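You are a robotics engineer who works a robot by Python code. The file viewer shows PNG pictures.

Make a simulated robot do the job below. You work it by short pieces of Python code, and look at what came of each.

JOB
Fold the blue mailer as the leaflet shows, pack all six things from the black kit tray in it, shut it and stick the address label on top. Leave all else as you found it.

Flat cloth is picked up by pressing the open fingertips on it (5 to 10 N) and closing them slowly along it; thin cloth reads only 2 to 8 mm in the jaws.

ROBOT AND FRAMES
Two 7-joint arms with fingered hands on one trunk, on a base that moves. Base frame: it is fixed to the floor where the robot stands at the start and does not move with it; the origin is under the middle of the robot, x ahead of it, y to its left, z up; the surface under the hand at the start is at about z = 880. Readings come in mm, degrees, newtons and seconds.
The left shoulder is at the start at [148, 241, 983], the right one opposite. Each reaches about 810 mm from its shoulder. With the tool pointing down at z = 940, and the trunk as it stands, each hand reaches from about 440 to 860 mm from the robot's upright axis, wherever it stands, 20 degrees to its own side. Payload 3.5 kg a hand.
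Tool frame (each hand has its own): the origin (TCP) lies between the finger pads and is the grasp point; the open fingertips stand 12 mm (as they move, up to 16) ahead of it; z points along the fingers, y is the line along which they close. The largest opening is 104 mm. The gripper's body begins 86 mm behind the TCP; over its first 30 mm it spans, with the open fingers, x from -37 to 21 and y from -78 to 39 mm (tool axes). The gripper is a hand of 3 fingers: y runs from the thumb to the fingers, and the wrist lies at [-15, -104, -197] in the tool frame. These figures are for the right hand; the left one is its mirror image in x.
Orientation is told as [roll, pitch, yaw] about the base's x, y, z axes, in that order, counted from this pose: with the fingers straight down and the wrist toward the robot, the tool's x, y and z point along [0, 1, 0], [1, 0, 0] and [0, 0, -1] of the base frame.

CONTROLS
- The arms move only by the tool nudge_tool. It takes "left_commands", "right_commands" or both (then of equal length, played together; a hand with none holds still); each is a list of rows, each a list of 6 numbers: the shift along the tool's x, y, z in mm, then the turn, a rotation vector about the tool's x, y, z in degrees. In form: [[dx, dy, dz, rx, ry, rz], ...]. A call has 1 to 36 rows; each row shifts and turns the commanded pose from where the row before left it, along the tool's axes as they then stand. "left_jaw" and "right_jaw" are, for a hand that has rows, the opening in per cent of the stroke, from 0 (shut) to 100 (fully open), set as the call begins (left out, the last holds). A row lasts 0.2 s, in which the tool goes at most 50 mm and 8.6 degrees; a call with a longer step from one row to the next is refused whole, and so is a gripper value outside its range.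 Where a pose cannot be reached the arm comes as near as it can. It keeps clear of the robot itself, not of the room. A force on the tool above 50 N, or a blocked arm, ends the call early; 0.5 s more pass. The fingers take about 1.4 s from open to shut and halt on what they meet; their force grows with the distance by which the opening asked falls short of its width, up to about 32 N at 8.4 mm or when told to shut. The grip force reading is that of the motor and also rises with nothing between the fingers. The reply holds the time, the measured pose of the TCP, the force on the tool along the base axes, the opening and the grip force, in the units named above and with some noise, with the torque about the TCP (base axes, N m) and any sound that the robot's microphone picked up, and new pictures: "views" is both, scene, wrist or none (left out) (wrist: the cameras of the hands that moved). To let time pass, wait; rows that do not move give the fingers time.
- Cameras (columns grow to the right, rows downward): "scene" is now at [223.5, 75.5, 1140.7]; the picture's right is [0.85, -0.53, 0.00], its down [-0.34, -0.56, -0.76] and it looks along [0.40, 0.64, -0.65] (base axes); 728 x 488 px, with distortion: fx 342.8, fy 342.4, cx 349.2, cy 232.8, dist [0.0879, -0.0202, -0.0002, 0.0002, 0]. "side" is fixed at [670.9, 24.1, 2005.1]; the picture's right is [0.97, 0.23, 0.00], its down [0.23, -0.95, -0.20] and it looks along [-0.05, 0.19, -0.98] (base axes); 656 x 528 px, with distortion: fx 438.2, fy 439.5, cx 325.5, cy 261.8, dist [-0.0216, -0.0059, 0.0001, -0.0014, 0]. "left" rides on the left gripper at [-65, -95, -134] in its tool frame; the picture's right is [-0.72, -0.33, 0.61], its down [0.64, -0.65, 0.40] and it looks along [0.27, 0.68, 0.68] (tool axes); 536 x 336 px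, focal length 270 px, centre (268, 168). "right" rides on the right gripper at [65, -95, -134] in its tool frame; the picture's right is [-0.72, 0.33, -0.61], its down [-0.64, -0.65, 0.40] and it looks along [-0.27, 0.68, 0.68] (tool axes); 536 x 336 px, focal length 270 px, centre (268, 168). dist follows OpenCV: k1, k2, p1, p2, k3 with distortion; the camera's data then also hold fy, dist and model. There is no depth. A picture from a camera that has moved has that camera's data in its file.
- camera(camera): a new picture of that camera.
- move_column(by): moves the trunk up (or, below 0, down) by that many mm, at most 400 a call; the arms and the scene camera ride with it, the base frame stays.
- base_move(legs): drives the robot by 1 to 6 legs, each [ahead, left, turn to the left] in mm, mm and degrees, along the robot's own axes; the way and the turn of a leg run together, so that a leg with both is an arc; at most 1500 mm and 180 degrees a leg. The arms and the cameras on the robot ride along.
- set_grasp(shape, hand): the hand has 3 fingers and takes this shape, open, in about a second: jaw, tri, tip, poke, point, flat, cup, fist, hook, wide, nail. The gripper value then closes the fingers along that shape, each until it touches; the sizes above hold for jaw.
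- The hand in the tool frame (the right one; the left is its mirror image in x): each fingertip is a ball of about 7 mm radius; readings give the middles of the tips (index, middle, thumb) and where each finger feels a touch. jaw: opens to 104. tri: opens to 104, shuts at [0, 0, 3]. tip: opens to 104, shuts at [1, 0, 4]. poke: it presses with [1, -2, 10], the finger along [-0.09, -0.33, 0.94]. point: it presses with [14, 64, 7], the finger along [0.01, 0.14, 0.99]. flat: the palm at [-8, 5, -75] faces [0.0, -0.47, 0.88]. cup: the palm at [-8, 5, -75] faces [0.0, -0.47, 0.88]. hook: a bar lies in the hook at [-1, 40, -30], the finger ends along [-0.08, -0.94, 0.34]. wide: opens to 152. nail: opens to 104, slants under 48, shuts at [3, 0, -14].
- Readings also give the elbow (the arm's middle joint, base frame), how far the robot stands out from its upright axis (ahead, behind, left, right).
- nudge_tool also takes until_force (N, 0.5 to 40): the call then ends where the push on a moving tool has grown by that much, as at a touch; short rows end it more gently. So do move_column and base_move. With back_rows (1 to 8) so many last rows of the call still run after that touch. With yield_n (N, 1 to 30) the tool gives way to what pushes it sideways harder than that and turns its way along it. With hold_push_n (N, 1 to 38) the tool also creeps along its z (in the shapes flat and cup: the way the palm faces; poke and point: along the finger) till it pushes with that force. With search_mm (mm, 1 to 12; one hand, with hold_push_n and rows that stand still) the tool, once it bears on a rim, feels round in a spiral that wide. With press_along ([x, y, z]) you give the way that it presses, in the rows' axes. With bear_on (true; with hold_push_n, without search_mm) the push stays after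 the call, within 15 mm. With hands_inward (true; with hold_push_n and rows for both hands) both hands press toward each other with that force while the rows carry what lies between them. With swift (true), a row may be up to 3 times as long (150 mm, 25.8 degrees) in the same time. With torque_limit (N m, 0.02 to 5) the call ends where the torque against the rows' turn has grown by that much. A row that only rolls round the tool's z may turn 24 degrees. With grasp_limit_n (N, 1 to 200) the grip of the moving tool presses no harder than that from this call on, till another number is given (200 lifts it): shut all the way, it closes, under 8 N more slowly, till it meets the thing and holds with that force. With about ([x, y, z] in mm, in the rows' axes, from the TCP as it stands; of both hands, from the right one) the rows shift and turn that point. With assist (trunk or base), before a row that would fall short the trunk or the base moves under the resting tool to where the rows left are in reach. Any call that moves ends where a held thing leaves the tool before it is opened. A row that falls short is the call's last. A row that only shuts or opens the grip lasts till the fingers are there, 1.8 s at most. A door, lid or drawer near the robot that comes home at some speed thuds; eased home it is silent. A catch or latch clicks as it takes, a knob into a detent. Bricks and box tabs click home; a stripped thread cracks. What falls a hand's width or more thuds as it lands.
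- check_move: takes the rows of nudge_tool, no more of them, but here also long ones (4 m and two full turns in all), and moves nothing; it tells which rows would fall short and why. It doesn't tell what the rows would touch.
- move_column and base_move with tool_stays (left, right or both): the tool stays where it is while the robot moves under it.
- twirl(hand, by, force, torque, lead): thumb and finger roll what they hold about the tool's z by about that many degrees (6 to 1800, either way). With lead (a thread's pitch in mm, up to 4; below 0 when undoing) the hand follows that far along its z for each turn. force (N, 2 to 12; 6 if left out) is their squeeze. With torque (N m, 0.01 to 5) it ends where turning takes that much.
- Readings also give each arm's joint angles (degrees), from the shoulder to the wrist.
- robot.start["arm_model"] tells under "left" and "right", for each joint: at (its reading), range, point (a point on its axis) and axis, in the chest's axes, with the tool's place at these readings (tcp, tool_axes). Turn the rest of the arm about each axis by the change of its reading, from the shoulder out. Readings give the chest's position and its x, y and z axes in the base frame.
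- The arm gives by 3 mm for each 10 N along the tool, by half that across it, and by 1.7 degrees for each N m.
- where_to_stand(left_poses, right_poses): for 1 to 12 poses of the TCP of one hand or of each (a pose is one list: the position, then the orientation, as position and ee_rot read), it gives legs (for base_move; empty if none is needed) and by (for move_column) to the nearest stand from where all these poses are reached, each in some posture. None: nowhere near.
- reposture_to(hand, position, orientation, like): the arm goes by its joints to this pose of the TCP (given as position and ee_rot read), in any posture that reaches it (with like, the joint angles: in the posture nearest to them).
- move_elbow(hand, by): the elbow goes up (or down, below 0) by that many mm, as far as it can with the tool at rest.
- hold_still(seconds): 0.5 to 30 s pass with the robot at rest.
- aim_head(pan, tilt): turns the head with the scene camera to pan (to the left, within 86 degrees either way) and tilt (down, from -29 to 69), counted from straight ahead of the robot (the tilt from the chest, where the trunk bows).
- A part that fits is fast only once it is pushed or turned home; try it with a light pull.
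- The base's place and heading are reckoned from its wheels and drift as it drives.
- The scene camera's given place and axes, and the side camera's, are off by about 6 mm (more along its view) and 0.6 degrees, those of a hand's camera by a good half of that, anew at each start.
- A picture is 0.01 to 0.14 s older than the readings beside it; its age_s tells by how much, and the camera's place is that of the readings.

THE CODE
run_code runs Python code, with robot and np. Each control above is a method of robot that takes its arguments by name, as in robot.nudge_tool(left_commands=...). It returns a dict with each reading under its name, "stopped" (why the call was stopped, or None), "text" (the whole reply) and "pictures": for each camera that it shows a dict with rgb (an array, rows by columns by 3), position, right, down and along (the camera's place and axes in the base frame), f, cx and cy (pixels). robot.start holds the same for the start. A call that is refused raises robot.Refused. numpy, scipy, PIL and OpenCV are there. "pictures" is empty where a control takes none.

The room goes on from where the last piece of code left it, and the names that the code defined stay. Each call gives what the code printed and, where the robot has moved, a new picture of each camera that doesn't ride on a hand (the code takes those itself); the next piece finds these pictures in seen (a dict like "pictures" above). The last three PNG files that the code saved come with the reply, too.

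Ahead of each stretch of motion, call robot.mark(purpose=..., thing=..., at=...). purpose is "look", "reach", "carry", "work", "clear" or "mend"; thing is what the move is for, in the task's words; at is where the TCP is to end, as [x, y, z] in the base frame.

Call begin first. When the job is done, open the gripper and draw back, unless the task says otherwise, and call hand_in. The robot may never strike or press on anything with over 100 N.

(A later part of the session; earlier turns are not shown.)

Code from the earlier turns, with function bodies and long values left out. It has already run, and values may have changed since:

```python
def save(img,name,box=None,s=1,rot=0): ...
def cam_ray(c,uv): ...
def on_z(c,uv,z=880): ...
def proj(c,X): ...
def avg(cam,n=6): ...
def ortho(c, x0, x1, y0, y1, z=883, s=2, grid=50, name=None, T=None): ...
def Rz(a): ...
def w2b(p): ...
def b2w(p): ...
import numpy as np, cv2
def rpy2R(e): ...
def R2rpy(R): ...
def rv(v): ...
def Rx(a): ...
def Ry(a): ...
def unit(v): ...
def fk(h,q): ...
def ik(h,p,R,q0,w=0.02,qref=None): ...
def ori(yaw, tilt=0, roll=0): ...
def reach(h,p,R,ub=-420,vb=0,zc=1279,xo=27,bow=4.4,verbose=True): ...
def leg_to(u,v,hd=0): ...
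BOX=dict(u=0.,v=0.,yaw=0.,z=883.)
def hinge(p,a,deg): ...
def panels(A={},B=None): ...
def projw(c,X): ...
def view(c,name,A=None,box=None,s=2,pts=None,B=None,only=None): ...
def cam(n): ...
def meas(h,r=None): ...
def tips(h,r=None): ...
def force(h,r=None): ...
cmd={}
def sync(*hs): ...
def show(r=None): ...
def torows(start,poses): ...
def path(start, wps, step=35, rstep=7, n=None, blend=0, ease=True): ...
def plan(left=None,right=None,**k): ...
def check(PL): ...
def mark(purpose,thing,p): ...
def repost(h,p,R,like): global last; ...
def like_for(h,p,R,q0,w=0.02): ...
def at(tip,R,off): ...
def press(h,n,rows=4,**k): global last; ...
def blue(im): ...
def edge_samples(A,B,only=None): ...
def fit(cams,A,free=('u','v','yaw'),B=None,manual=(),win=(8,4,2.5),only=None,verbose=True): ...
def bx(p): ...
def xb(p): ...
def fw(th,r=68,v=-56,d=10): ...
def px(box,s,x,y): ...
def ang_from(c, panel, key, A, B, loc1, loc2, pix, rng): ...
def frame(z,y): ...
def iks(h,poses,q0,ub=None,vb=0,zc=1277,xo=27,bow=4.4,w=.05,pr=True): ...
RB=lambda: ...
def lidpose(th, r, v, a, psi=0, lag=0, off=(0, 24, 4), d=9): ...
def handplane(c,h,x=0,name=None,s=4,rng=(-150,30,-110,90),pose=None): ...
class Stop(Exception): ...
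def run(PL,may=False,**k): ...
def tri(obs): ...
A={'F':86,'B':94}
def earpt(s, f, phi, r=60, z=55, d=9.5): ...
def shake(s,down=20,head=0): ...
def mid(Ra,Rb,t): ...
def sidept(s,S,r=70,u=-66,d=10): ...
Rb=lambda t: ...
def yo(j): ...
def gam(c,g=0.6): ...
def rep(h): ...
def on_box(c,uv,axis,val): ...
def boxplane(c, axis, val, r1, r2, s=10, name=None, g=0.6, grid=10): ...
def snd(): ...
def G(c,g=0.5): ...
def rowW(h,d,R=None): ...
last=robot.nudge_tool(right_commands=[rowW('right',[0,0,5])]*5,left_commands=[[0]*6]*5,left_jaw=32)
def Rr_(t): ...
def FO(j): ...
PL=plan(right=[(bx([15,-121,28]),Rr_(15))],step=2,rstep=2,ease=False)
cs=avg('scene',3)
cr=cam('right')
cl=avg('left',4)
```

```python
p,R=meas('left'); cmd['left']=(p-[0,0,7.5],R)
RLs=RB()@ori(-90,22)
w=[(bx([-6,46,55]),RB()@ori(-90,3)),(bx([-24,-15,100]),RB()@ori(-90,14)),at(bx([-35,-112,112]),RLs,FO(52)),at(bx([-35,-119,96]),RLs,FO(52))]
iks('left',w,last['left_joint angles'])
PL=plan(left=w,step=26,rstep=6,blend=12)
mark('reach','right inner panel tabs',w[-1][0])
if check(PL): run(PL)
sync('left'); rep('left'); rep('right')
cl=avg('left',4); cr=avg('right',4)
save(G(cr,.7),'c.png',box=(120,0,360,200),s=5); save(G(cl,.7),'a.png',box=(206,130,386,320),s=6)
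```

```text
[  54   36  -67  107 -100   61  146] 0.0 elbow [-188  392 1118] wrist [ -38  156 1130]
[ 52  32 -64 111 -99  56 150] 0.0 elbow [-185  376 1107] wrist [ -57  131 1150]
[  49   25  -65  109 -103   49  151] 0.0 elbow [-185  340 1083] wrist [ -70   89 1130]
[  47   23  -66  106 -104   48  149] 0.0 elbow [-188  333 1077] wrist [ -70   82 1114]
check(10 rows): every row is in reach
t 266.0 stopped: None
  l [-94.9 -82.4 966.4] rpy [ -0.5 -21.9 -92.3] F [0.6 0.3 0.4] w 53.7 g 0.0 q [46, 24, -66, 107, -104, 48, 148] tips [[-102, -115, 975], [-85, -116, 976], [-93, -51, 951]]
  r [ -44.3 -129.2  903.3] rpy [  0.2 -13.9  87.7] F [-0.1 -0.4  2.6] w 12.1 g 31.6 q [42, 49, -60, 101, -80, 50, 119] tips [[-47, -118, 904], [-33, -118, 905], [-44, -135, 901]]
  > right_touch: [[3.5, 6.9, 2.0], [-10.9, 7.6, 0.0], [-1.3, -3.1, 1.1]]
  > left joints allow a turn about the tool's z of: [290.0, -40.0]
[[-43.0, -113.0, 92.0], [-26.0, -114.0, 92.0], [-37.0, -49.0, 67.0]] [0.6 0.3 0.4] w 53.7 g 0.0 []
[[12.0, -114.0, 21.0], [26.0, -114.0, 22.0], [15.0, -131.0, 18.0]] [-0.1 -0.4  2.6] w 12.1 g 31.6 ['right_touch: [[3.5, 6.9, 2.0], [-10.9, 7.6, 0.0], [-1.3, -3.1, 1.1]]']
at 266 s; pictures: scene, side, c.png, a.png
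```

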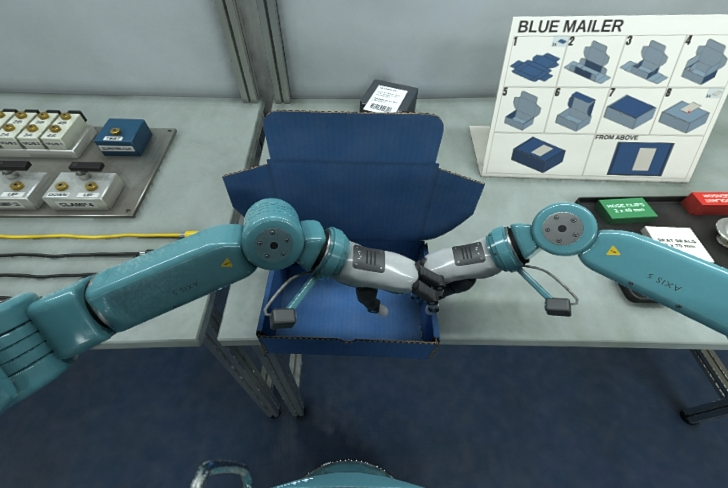

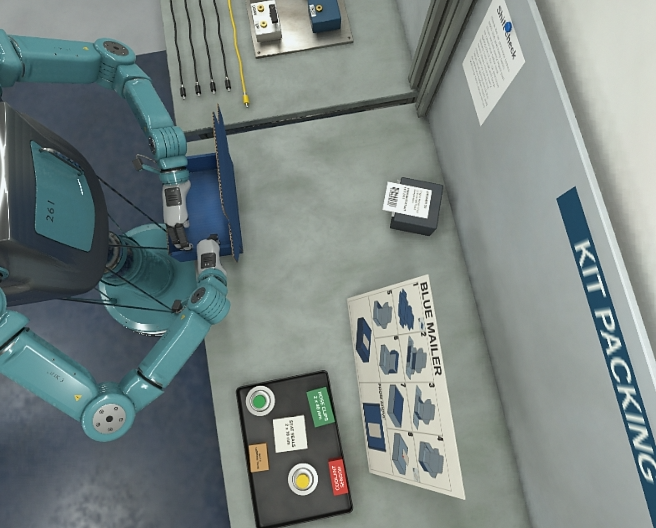

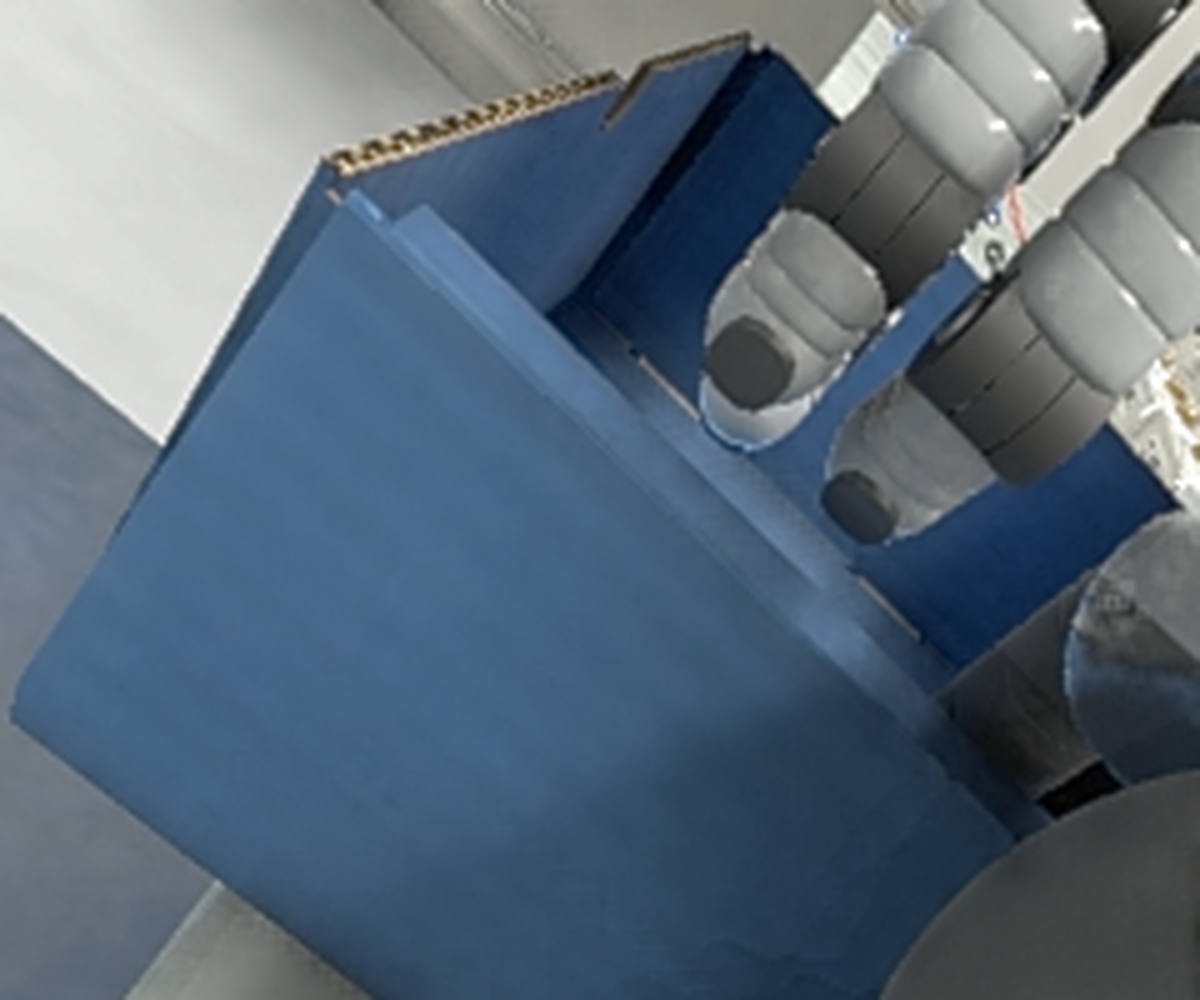

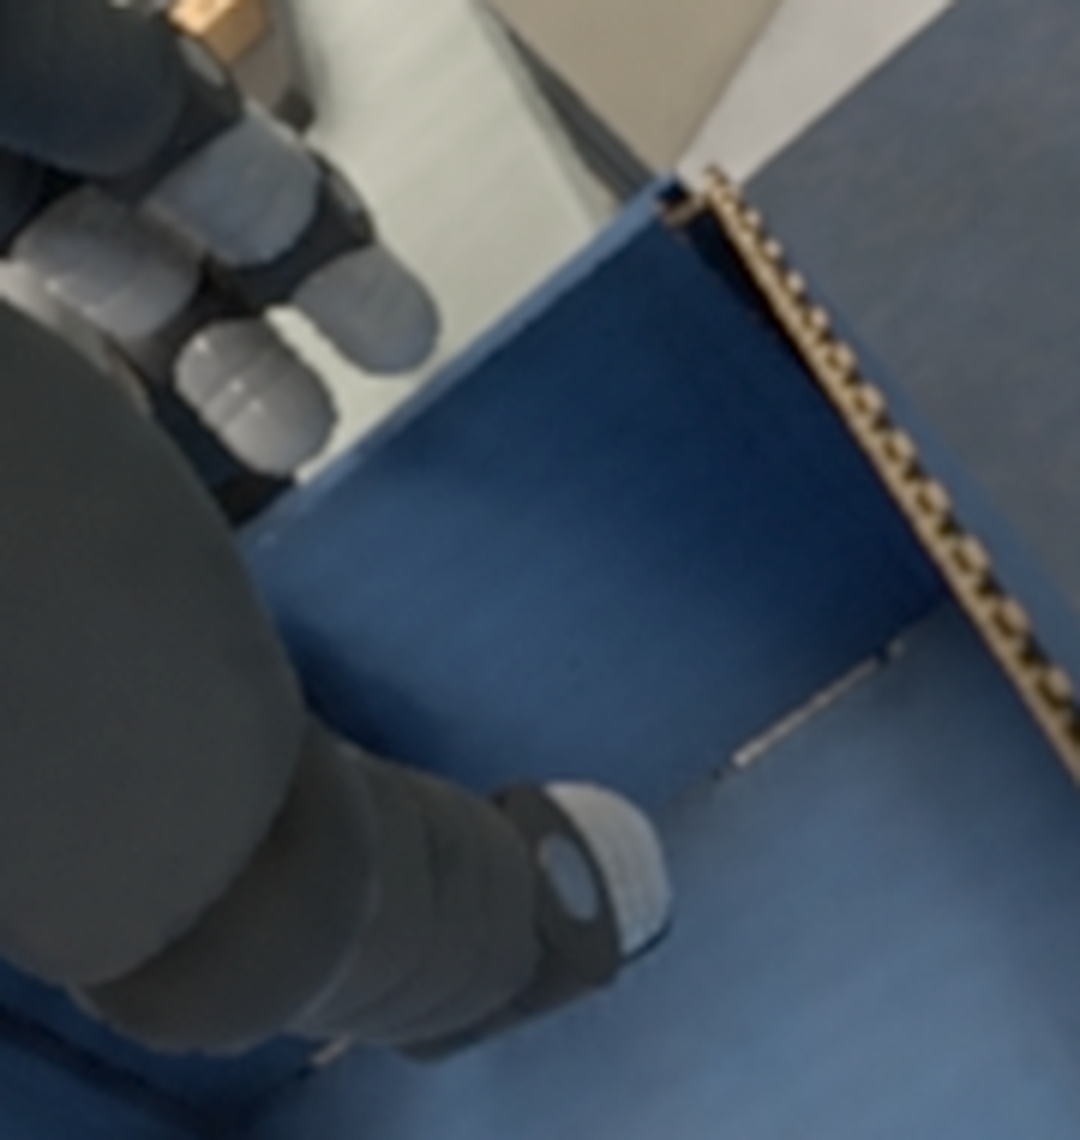

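```python
p,R=cmd['left']
tgt=p+RB()@np.array([0,-6,-5.5])
mark('work','right inner panel tabs',tgt)
run(plan(left=[(tgt,R)],step=5,ease=False),quiet=True)
press('left',30,rows=6,press_along=list(map(float,R.T@np.array([0,0,-1.]))))
rep('left'); rep('right')
cl=avg('left',4); save(G(cl,.7),'b.png',box=(206,130,386,320),s=6)
last=robot.nudge_tool(right_commands=[[0]*6]*3,right_jaw=26)
rep('left'); rep('right'); print([k for k in last if 'sound' in k or 'heard' in k])
cl=avg('left',4); cr=avg('right',4)
save(G(cr,.7),'c.png',box=(120,0,360,200),s=5); save(G(cl,.7),'a.png',box=(206,130,386,320),s=6)
```

```text
t 268.5 stopped: None
  l [-95.3 -95.2 954.1] rpy [  0.3 -25.2 -92.7] F [-1.3 -1.2 28.2] w 58.2 g 0.1 q [44, 23, -66, 104, -102, 45, 142] tips [[-104, -129, 966], [-86, -132, 967], [-93, -65, 937]]
  r [ -44.  -131.5  904.4] rpy [  0.1 -13.9  87.7] F [ 0.5 -2.4  2. ] w 12.0 g 32.3 q [42, 49, -60, 101, -80, 50, 119] tips [[-49, -122, 904], [-32, -122, 907], [-43, -141, 902]]
  > left_mean force: [-0.65, -0.47, 18.13]
  > left_still pressing with: 30
  > left_touch: [[-9.8, 38.1, 10.4], [10.2, 38.6, 11.7], -]
  > right_mean force: [2.67, -1.25, 2.53]
  > right_touch: [[6.4, 4.6, 1.7], [-12.2, 6.2, -1.1], [0.9, -4.1, 1.4]]
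  > left joints allow a turn about the tool's z of: [280.0, -40.0]
  > heard: click, click
[[-44.0, -127.0, 82.0], [-26.0, -130.0, 84.0], [-37.0, -63.0, 53.0]] [-1.3 -1.2 28.2] w 58.2 g 0.1 ['left_touch: [[-9.8, 38.1, 10.4], [10.2, 38.6, 11.7], -]', 'heard: click, click']
[[10.0, -118.0, 21.0], [27.0, -117.0, 23.0], [17.0, -136.0, 18.0]] [ 0.5 -2.4  2. ] w 12.0 g 32.3 ['right_touch: [[6.4, 4.6, 1.7], [-12.2, 6.2, -1.1], [0.9, -4.1, 1.4]]', 'heard: click, click']
[[-42.0, -125.0, 85.0], [-25.0, -122.0, 85.0], [-35.0, -62.0, 56.0]] [-1.1  1.7 30.4] w 53.1 g 0.1 ['left_touch: [-, [8.2, 30.1, 9.6], -]']
[[10.0, -105.0, 22.0], [26.0, -105.0, 21.0], [15.0, -146.0, 13.0]] [-0.2 -0.7  0.6] w 27.1 g 0.1 []
[]
at 272 s; pictures: scene, side, b.png, c.png, a.png
```

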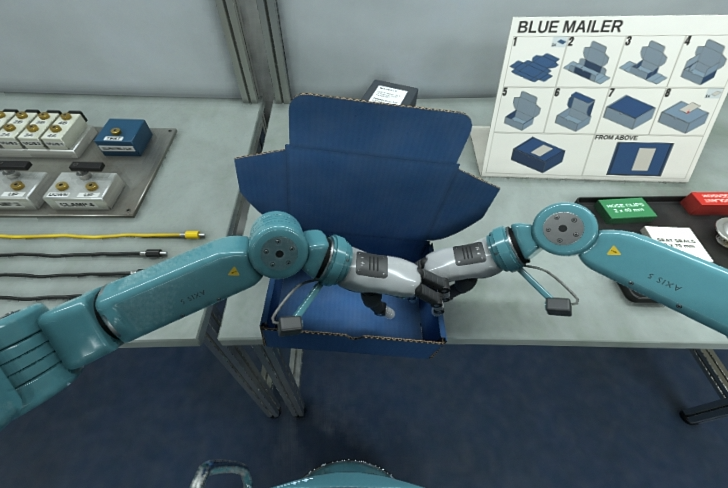

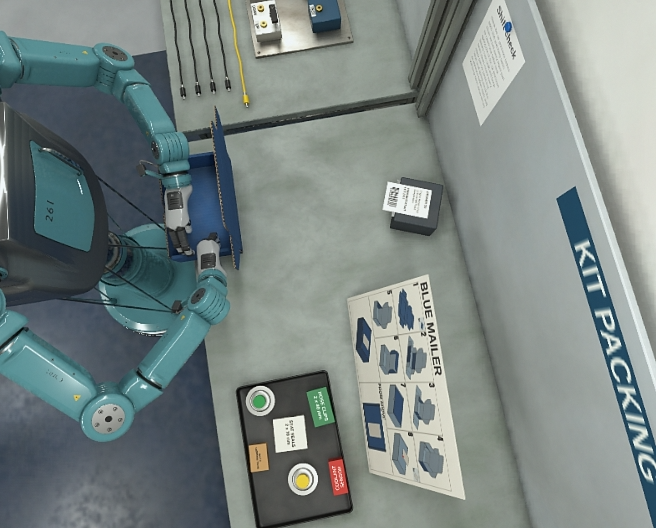

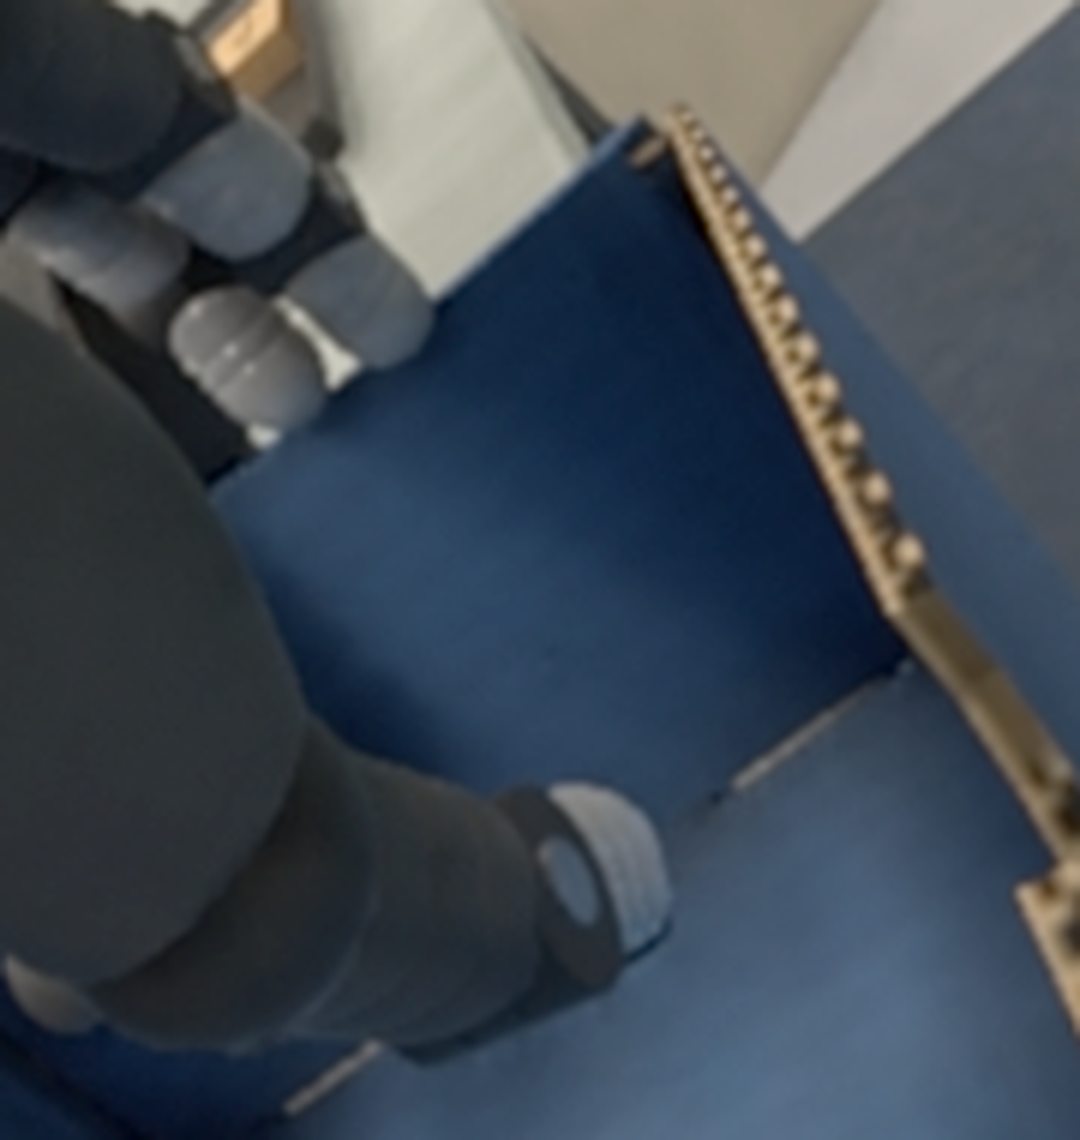

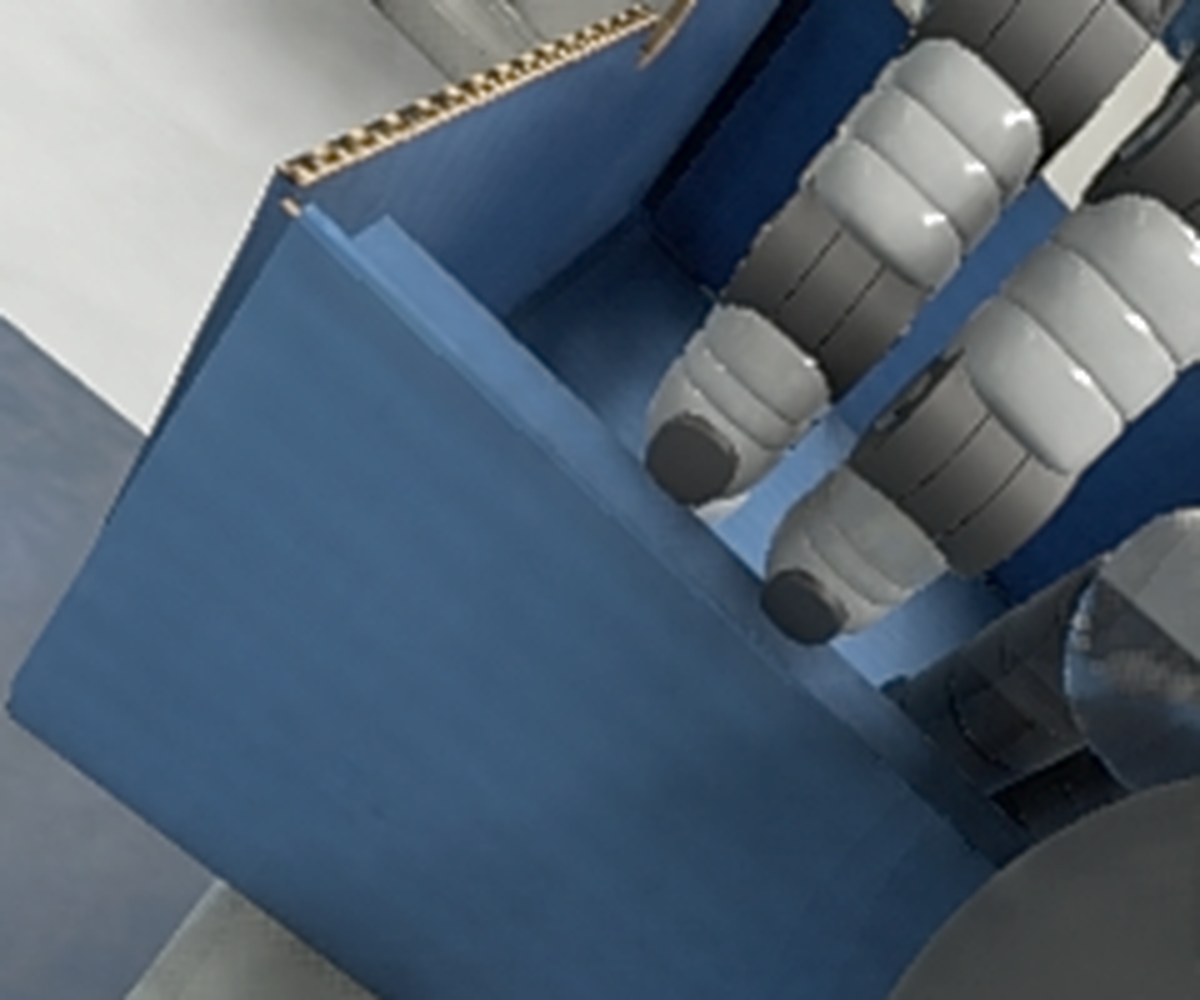

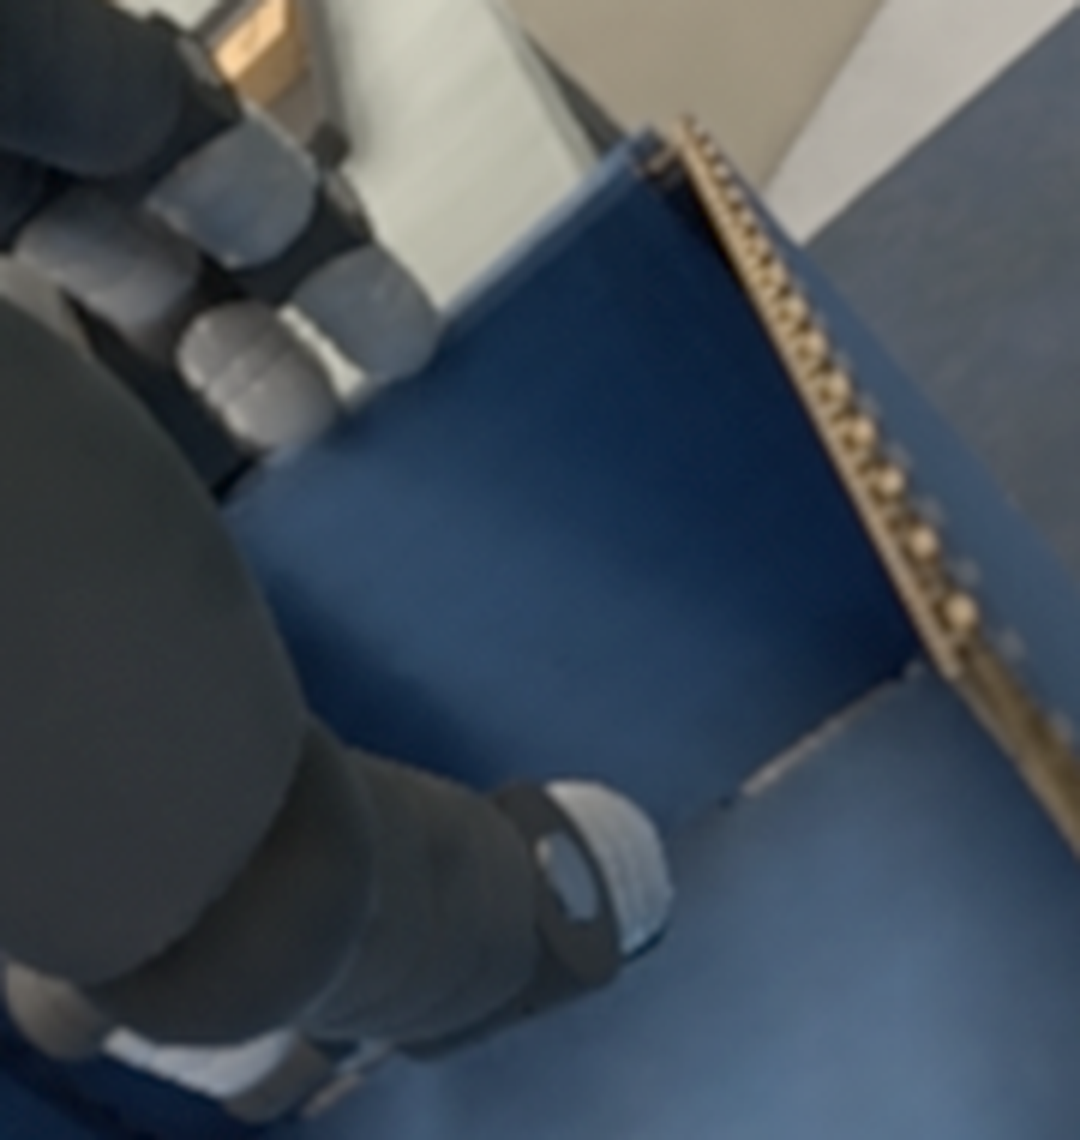

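```python
mark('clear','right side wall',meas('left')[0]+[0,0,25])
last=robot.nudge_tool(left_commands=[rowW('left',[0,1.5,4]),rowW('left',[0,2,4]),rowW('left',[0,2,5]),rowW('left',[0,2,7]),rowW('left',[0,4,12])])
show(); sync('left','right'); rep('left'); rep('right')
cs=avg('scene',6); cr=avg('right',8)
A.update(eFR=90,eBR=90,SR=90,PR=90,IR=90)
A2,B2=fit([cs],A,free=('u','v','yaw','B'),B=dict(BOX,v=BOX['v']+2))
view(cs,'b.png',A2,box=(200,90,560,400),s=3,B=B2)
save(G(cr,.6),'c.png',box=(180,0,360,150),s=7)
```

```text
t 273.6 stopped: None
  l [-93.8 -80.2 970.7] rpy [ -0.5 -22.1 -92.2] F [-0.2  0.4 -0.5] w 52.1 g 0.1 q [46, 24, -65, 107, -103, 49, 148] tips [[-101, -113, 980], [-84, -111, 980], [-92, -49, 955]]
  r [ -42.6 -130.3  906.1] rpy [  0.1 -14.   87.6] F [-0.5  0.4 -0.2] w 27.1 g 0.1 q [42, 49, -60, 101, -80, 50, 119] tips [[-47, -109, 908], [-31, -109, 907], [-44, -149, 899]]
  > right_touch: [[9.0, 24.9, -51.1], -, -]
  > left joints allow a turn about the tool's z of: [290.0, -40.0]
[[-42.0, -111.0, 97.0], [-25.0, -109.0, 96.0], [-36.0, -47.0, 71.0]] [-0.2  0.4 -0.5] w 52.1 g 0.1 []
[[11.0, -105.0, 24.0], [28.0, -105.0, 23.0], [17.0, -145.0, 15.0]] [-0.5  0.4 -0.2] w 27.1 g 0.1 ['right_touch: [[9.0, 24.9, -51.1], -, -]']
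fit {'u': -51.3, 'v': 3.5, 'yaw': -3.3, 'B': 86.6} n [117] med 0.47
at 274 s; pictures: scene, side, b.png, c.png
```

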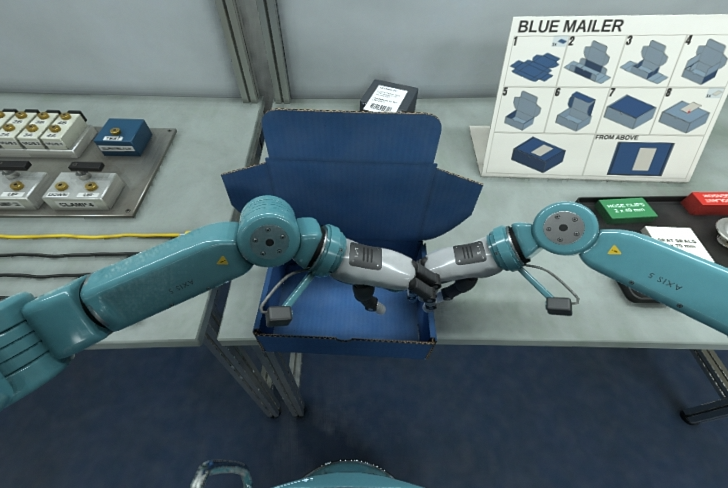

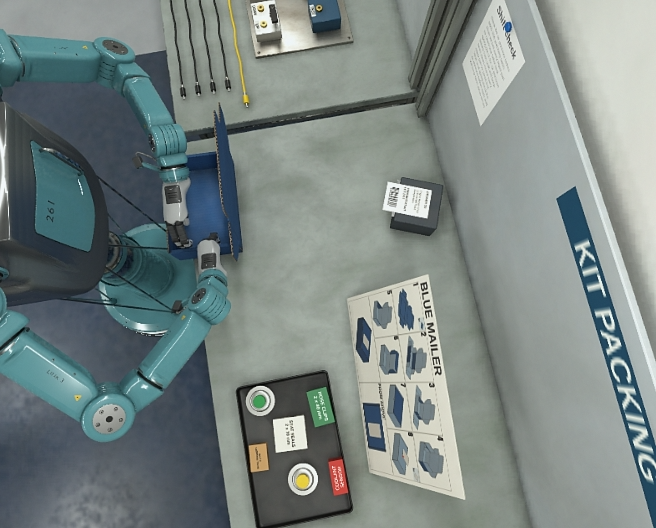

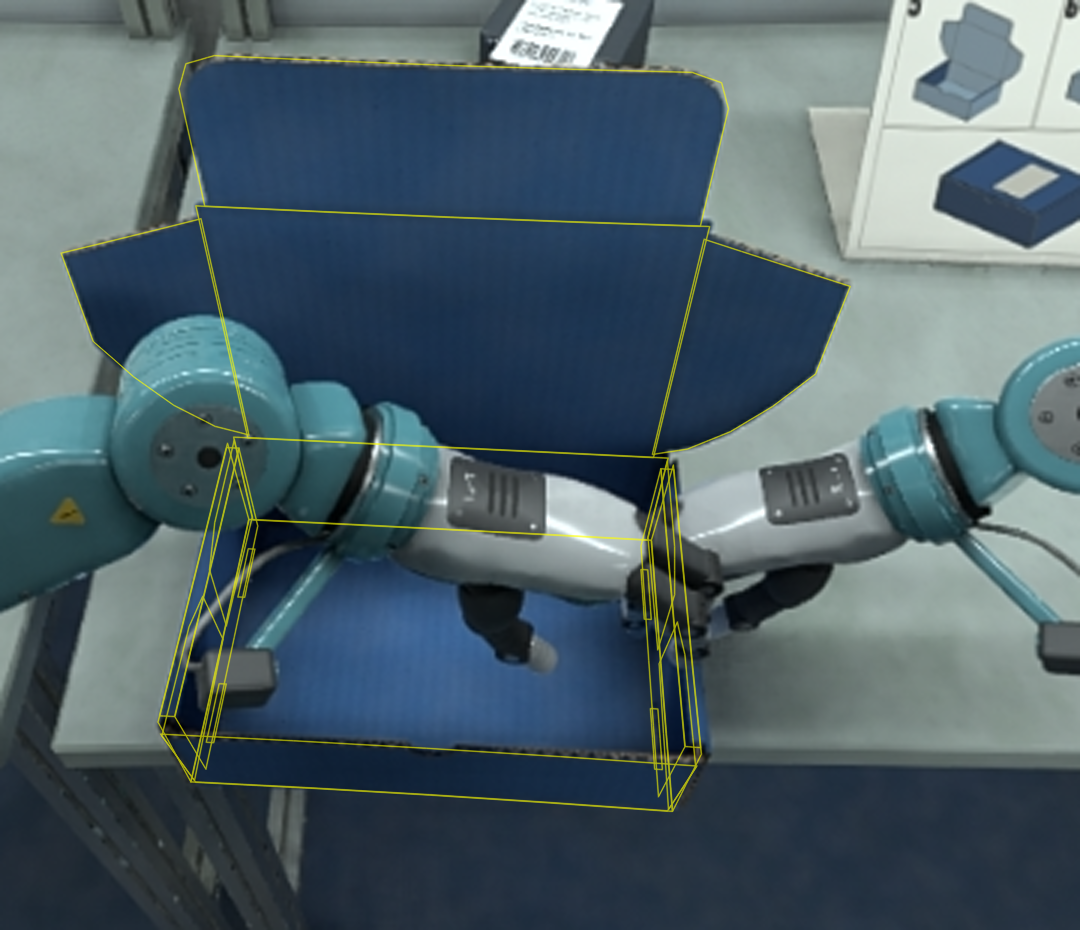

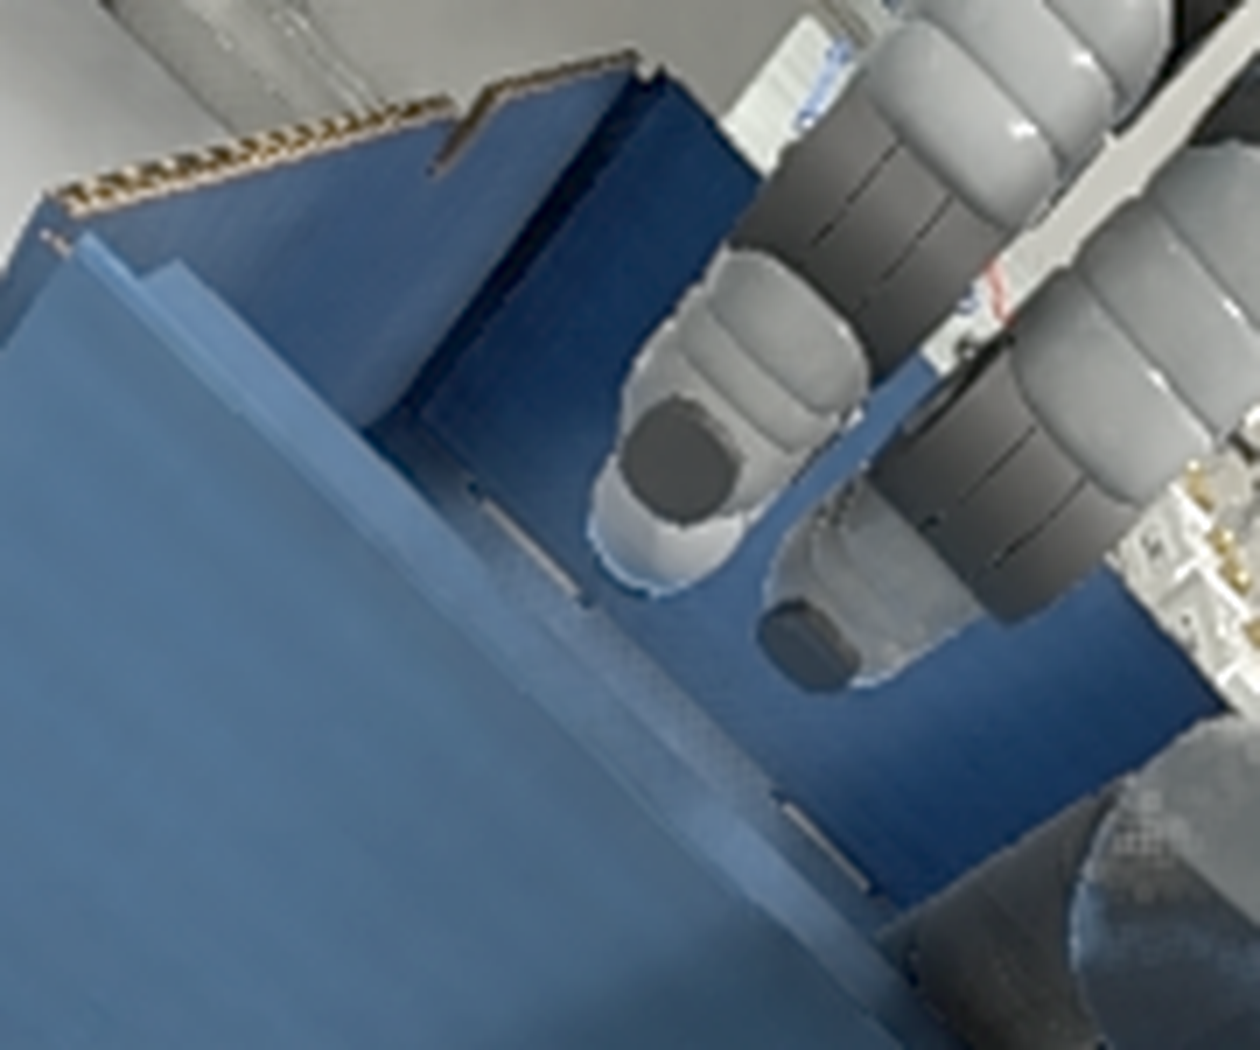

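```python
cl=avg('left',10)
save(G(cl,.6),'a.png',box=(206,130,386,330),s=6)
def strip(c,box):
    im=c['rgb'].astype(float)[box[1]:box[3],box[0]:box[2]]
    r=im[...,0]; lin=(r/255)**2.2
    bg=np.median(lin); m=lin-bg
    pk=m.max(); msk=m>0.15*pk
    ys,xs=np.nonzero(m>0.5*pk); P=np.c_[xs,ys].astype(float); P-=P.mean(0); w,v=np.linalg.eigh(P.T@P); L=np.ptp(P@v[:,1])+1
    return dict(len=round(L,1),area=round(m[msk].sum()/pk,1),w=round(m[msk].sum()/pk/L,2),pk=round(r.max()))
print(strip(cl,(322,236,362,268)))
print(strip(cr,(246,68,266,89)),strip(cr,(288,111,308,131)))
for n,c,s in (('left',cl,-1),('right',cr,1)):
    d=xb(b2w(c['position']))-np.array([-43,s*118,0]); print(n,np.round(d),np.linalg.norm(d))
```

```text
{'len': np.float64(6.8), 'area': np.float64(17.2), 'w': np.float64(2.52), 'pk': 97}
{'len': np.float64(14.6), 'area': np.float64(30.4), 'w': np.float64(2.09), 'pk': 94} {'len': np.float64(5.2), 'area': np.float64(34.8), 'w': np.float64(6.63), 'pk': 75}
left [-59. 178. 176.] 256.72639406353767
right [  -4. -368.  127.] 389.5529697491087
at 274 s; pictures: a.png
```

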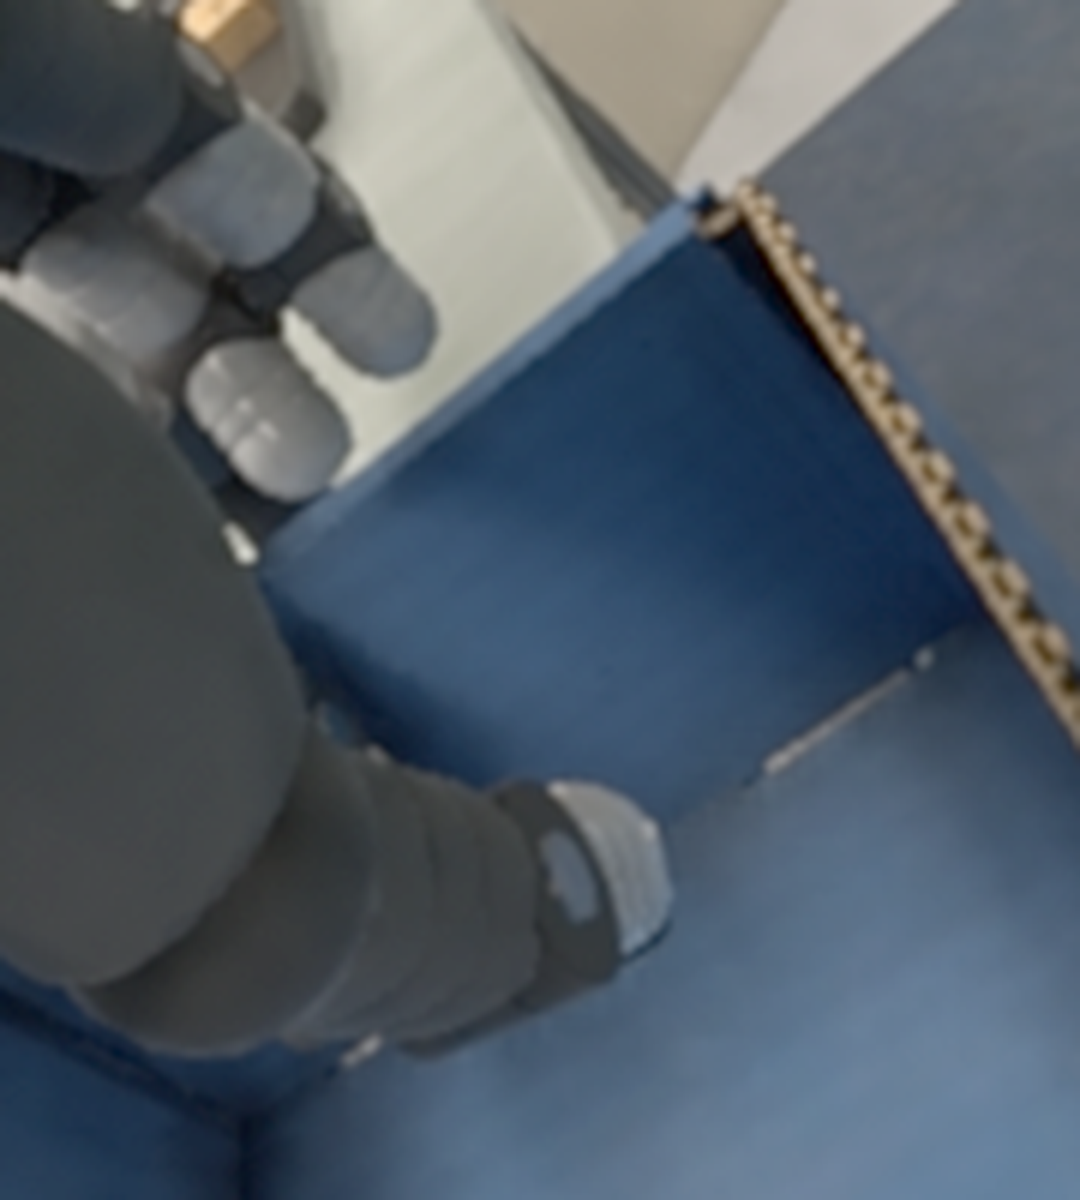

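```python
BOX.update(u=-52,v=1.5,yaw=-3.3)
RLt=RB()@ori(-90,0)
TO=np.array([0,-yo(52),3.])
w=[(bx([-22,-20,112]),RB()@ori(-90,14)),at(bx([0,110,108]),RLt,TO),at(bx([2,117,95]),RLt,TO)]
PL=plan(left=w,step=28,rstep=6,blend=10)
mark('reach','left inner panel tabs',w[-1][0])
if check(PL): run(PL)
sync('left'); rep('left'); rep('right')
cl=avg('left',4); cr=avg('right',6); cs=avg('scene',4)
save(G(cr,.6),'c.png',box=(180,0,360,150),s=7); save(G(cl,.7),'a.png',s=2)
A2,B2=fit([cs],A,free=('u','v','yaw','B'),B=dict(BOX,v=BOX['v']+2))
view(cs,'b.png',A2,box=(220,220,480,380),s=4,B=B2)
```

```text
check(8 rows): every row is in reach
t 276.3 stopped: None
  l [-45.1  83.8 982.6] rpy [ -0.2   0.1 -93.3] F [-0.8 -1.4  0.2] w 53.3 g 0.0 q [58, 40, -62, 109, -95, 70, 145] tips [[-53, 50, 979], [-36, 49, 980], [-43, 119, 980]]
  r [ -42.7 -130.3  905.7] rpy [  0.2 -14.   87.6] F [0.8 0.8 0.6] w 27.6 g 0.0 q [42, 49, -60, 101, -80, 50, 118] tips [[-47, -109, 907], [-31, -109, 906], [-44, -149, 898]]
  > right_touch: [[8.5, 24.9, -52.4], -, -]
  > left joints allow a turn about the tool's z of: [330.0, -20.0]
[[-4.0, 48.0, 96.0], [13.0, 49.0, 97.0], [3.0, 118.0, 96.0]] [-0.8 -1.4  0.2] w 53.3 g 0.0 []
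[[11.0, -110.0, 24.0], [27.0, -109.0, 23.0], [17.0, -150.0, 15.0]] [0.8 0.8 0.6] w 27.6 g 0.0 ['right_touch: [[8.5, 24.9, -52.4], -, -]']
fit {'u': -51.9, 'v': 3.6, 'yaw': -3.3, 'B': 86.4} n [106] med 0.43
at 276 s; pictures: scene, side, c.png, a.png, b.png
```

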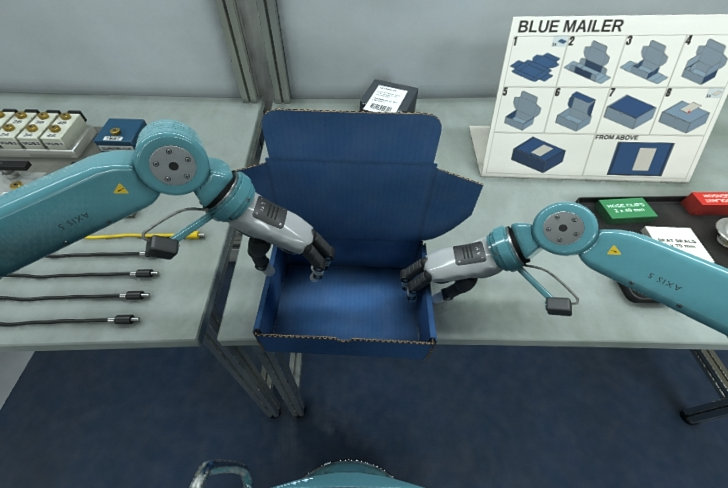

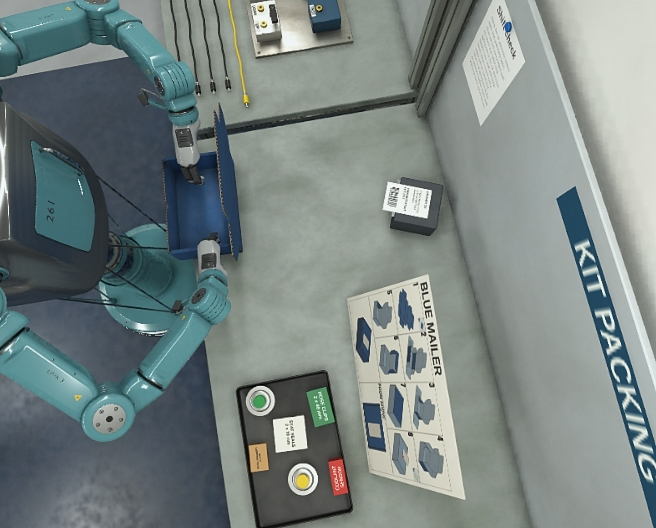

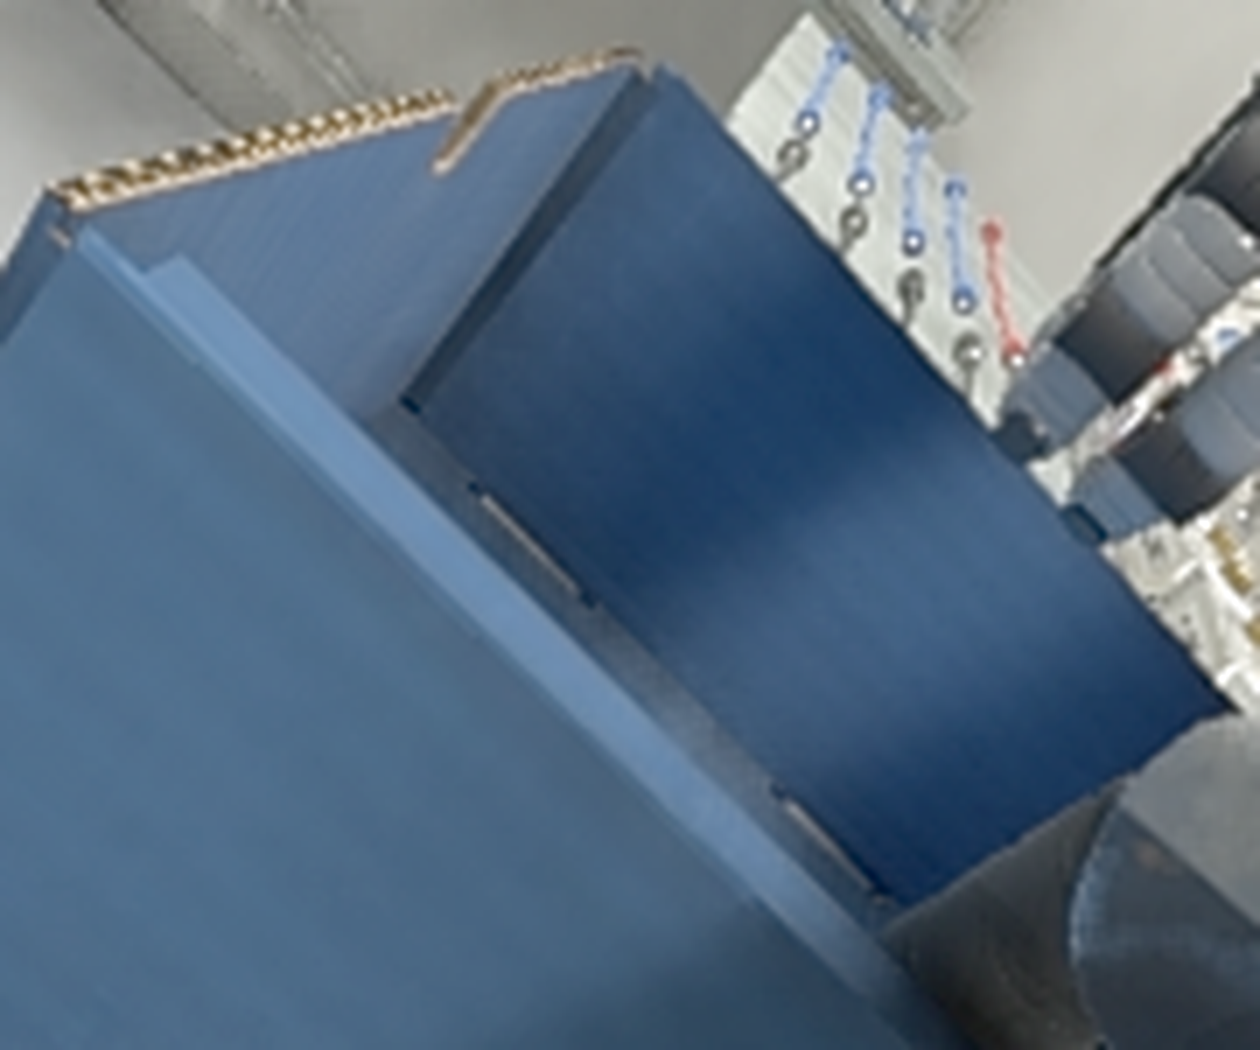

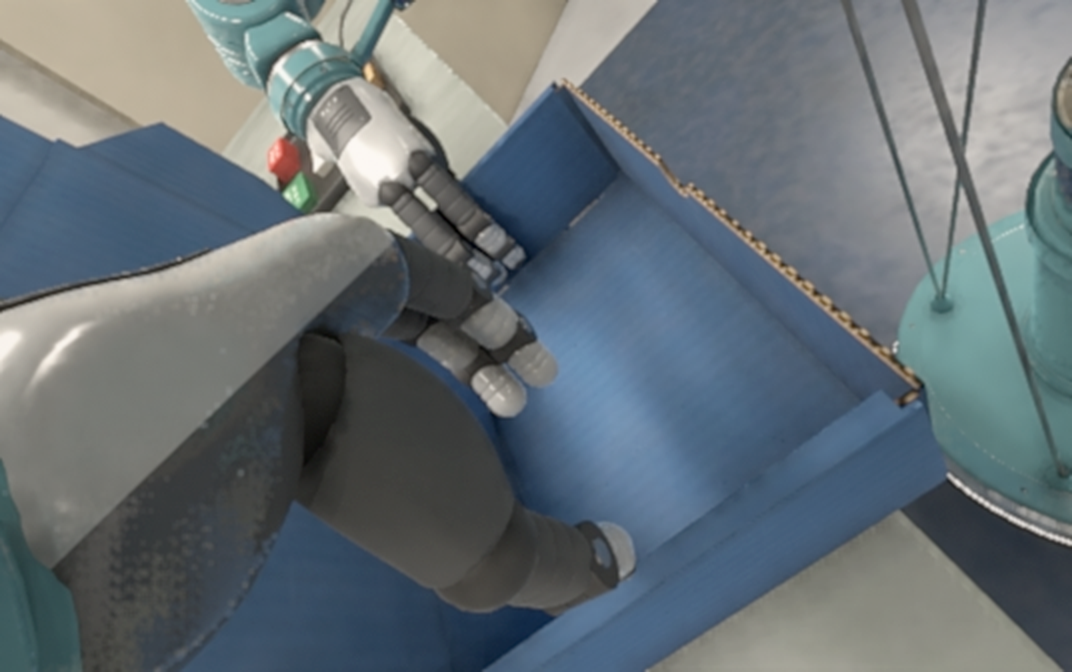

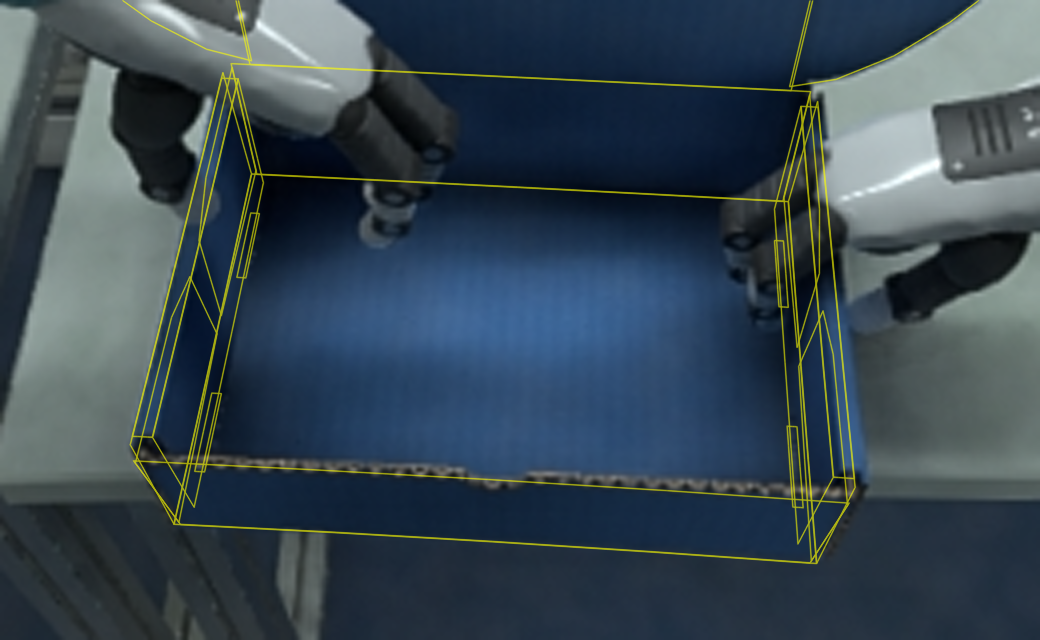

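```python
p,R=cmd['left']
tgt=p+RB()@np.array([0,0.5,-8.5])
mark('work','left inner panel tabs',tgt)
run(plan(left=[(tgt,R)],step=5,ease=False),quiet=True); rep('left')
press('left',28,rows=6)
rep('left'); rep('right')
cl=avg('left',4); cr=avg('right',6)
save(G(cr,.6),'c.png',box=(180,0,360,150),s=7); save(G(cl,.7),'a.png',box=(240,160,500,336),s=4)
```

```text
[[-4.0, 49.0, 88.0], [13.0, 49.0, 89.0], [2.0, 118.0, 89.0]] [0.4 0.1 0.3] w 53.3 g 0.1 []
t 279.0 stopped: None
  l [-43.9  81.6 972.4] rpy [  0.3   1.6 -93.1] F [-2.2  0.4 28.8] w 55.5 g 0.1 q [57, 39, -63, 108, -97, 70, 145] tips [[-52, 48, 968], [-35, 47, 969], [-42, 118, 971]]
  r [ -45.8 -130.   903.4] rpy [  0.1 -14.   87.6] F [-0.2  0.5  0.7] w 27.4 g 0.0 q [42, 49, -60, 101, -80, 50, 119] tips [[-51, -108, 905], [-34, -109, 904], [-47, -149, 896]]
  > left_mean force: [-1.51, -0.7, 22.62]
  > left_still pressing with: 28
  > left_touch: [-, -, [-3.3, -39.6, 11.7]]
  > right_mean force: [0.27, 0.15, 0.07]
  > right_touch: [[8.6, 25.0, -50.9], -, -]
  > left joints allow a turn about the tool's z of: [330.0, -20.0]
  > heard: click, click
[[-2.0, 46.0, 84.0], [14.0, 47.0, 86.0], [3.0, 117.0, 87.0]] [-2.2  0.4 28.8] w 55.5 g 0.1 ['left_touch: [-, -, [-3.3, -39.6, 11.7]]', 'heard: click, click']
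[[8.0, -110.0, 22.0], [24.0, -109.0, 20.0], [14.0, -150.0, 12.0]] [-0.2  0.5  0.7] w 27.4 g 0.0 ['right_touch: [[8.6, 25.0, -50.9], -, -]', 'heard: click, click']
at 279 s; pictures: scene, side, c.png, a.png
```

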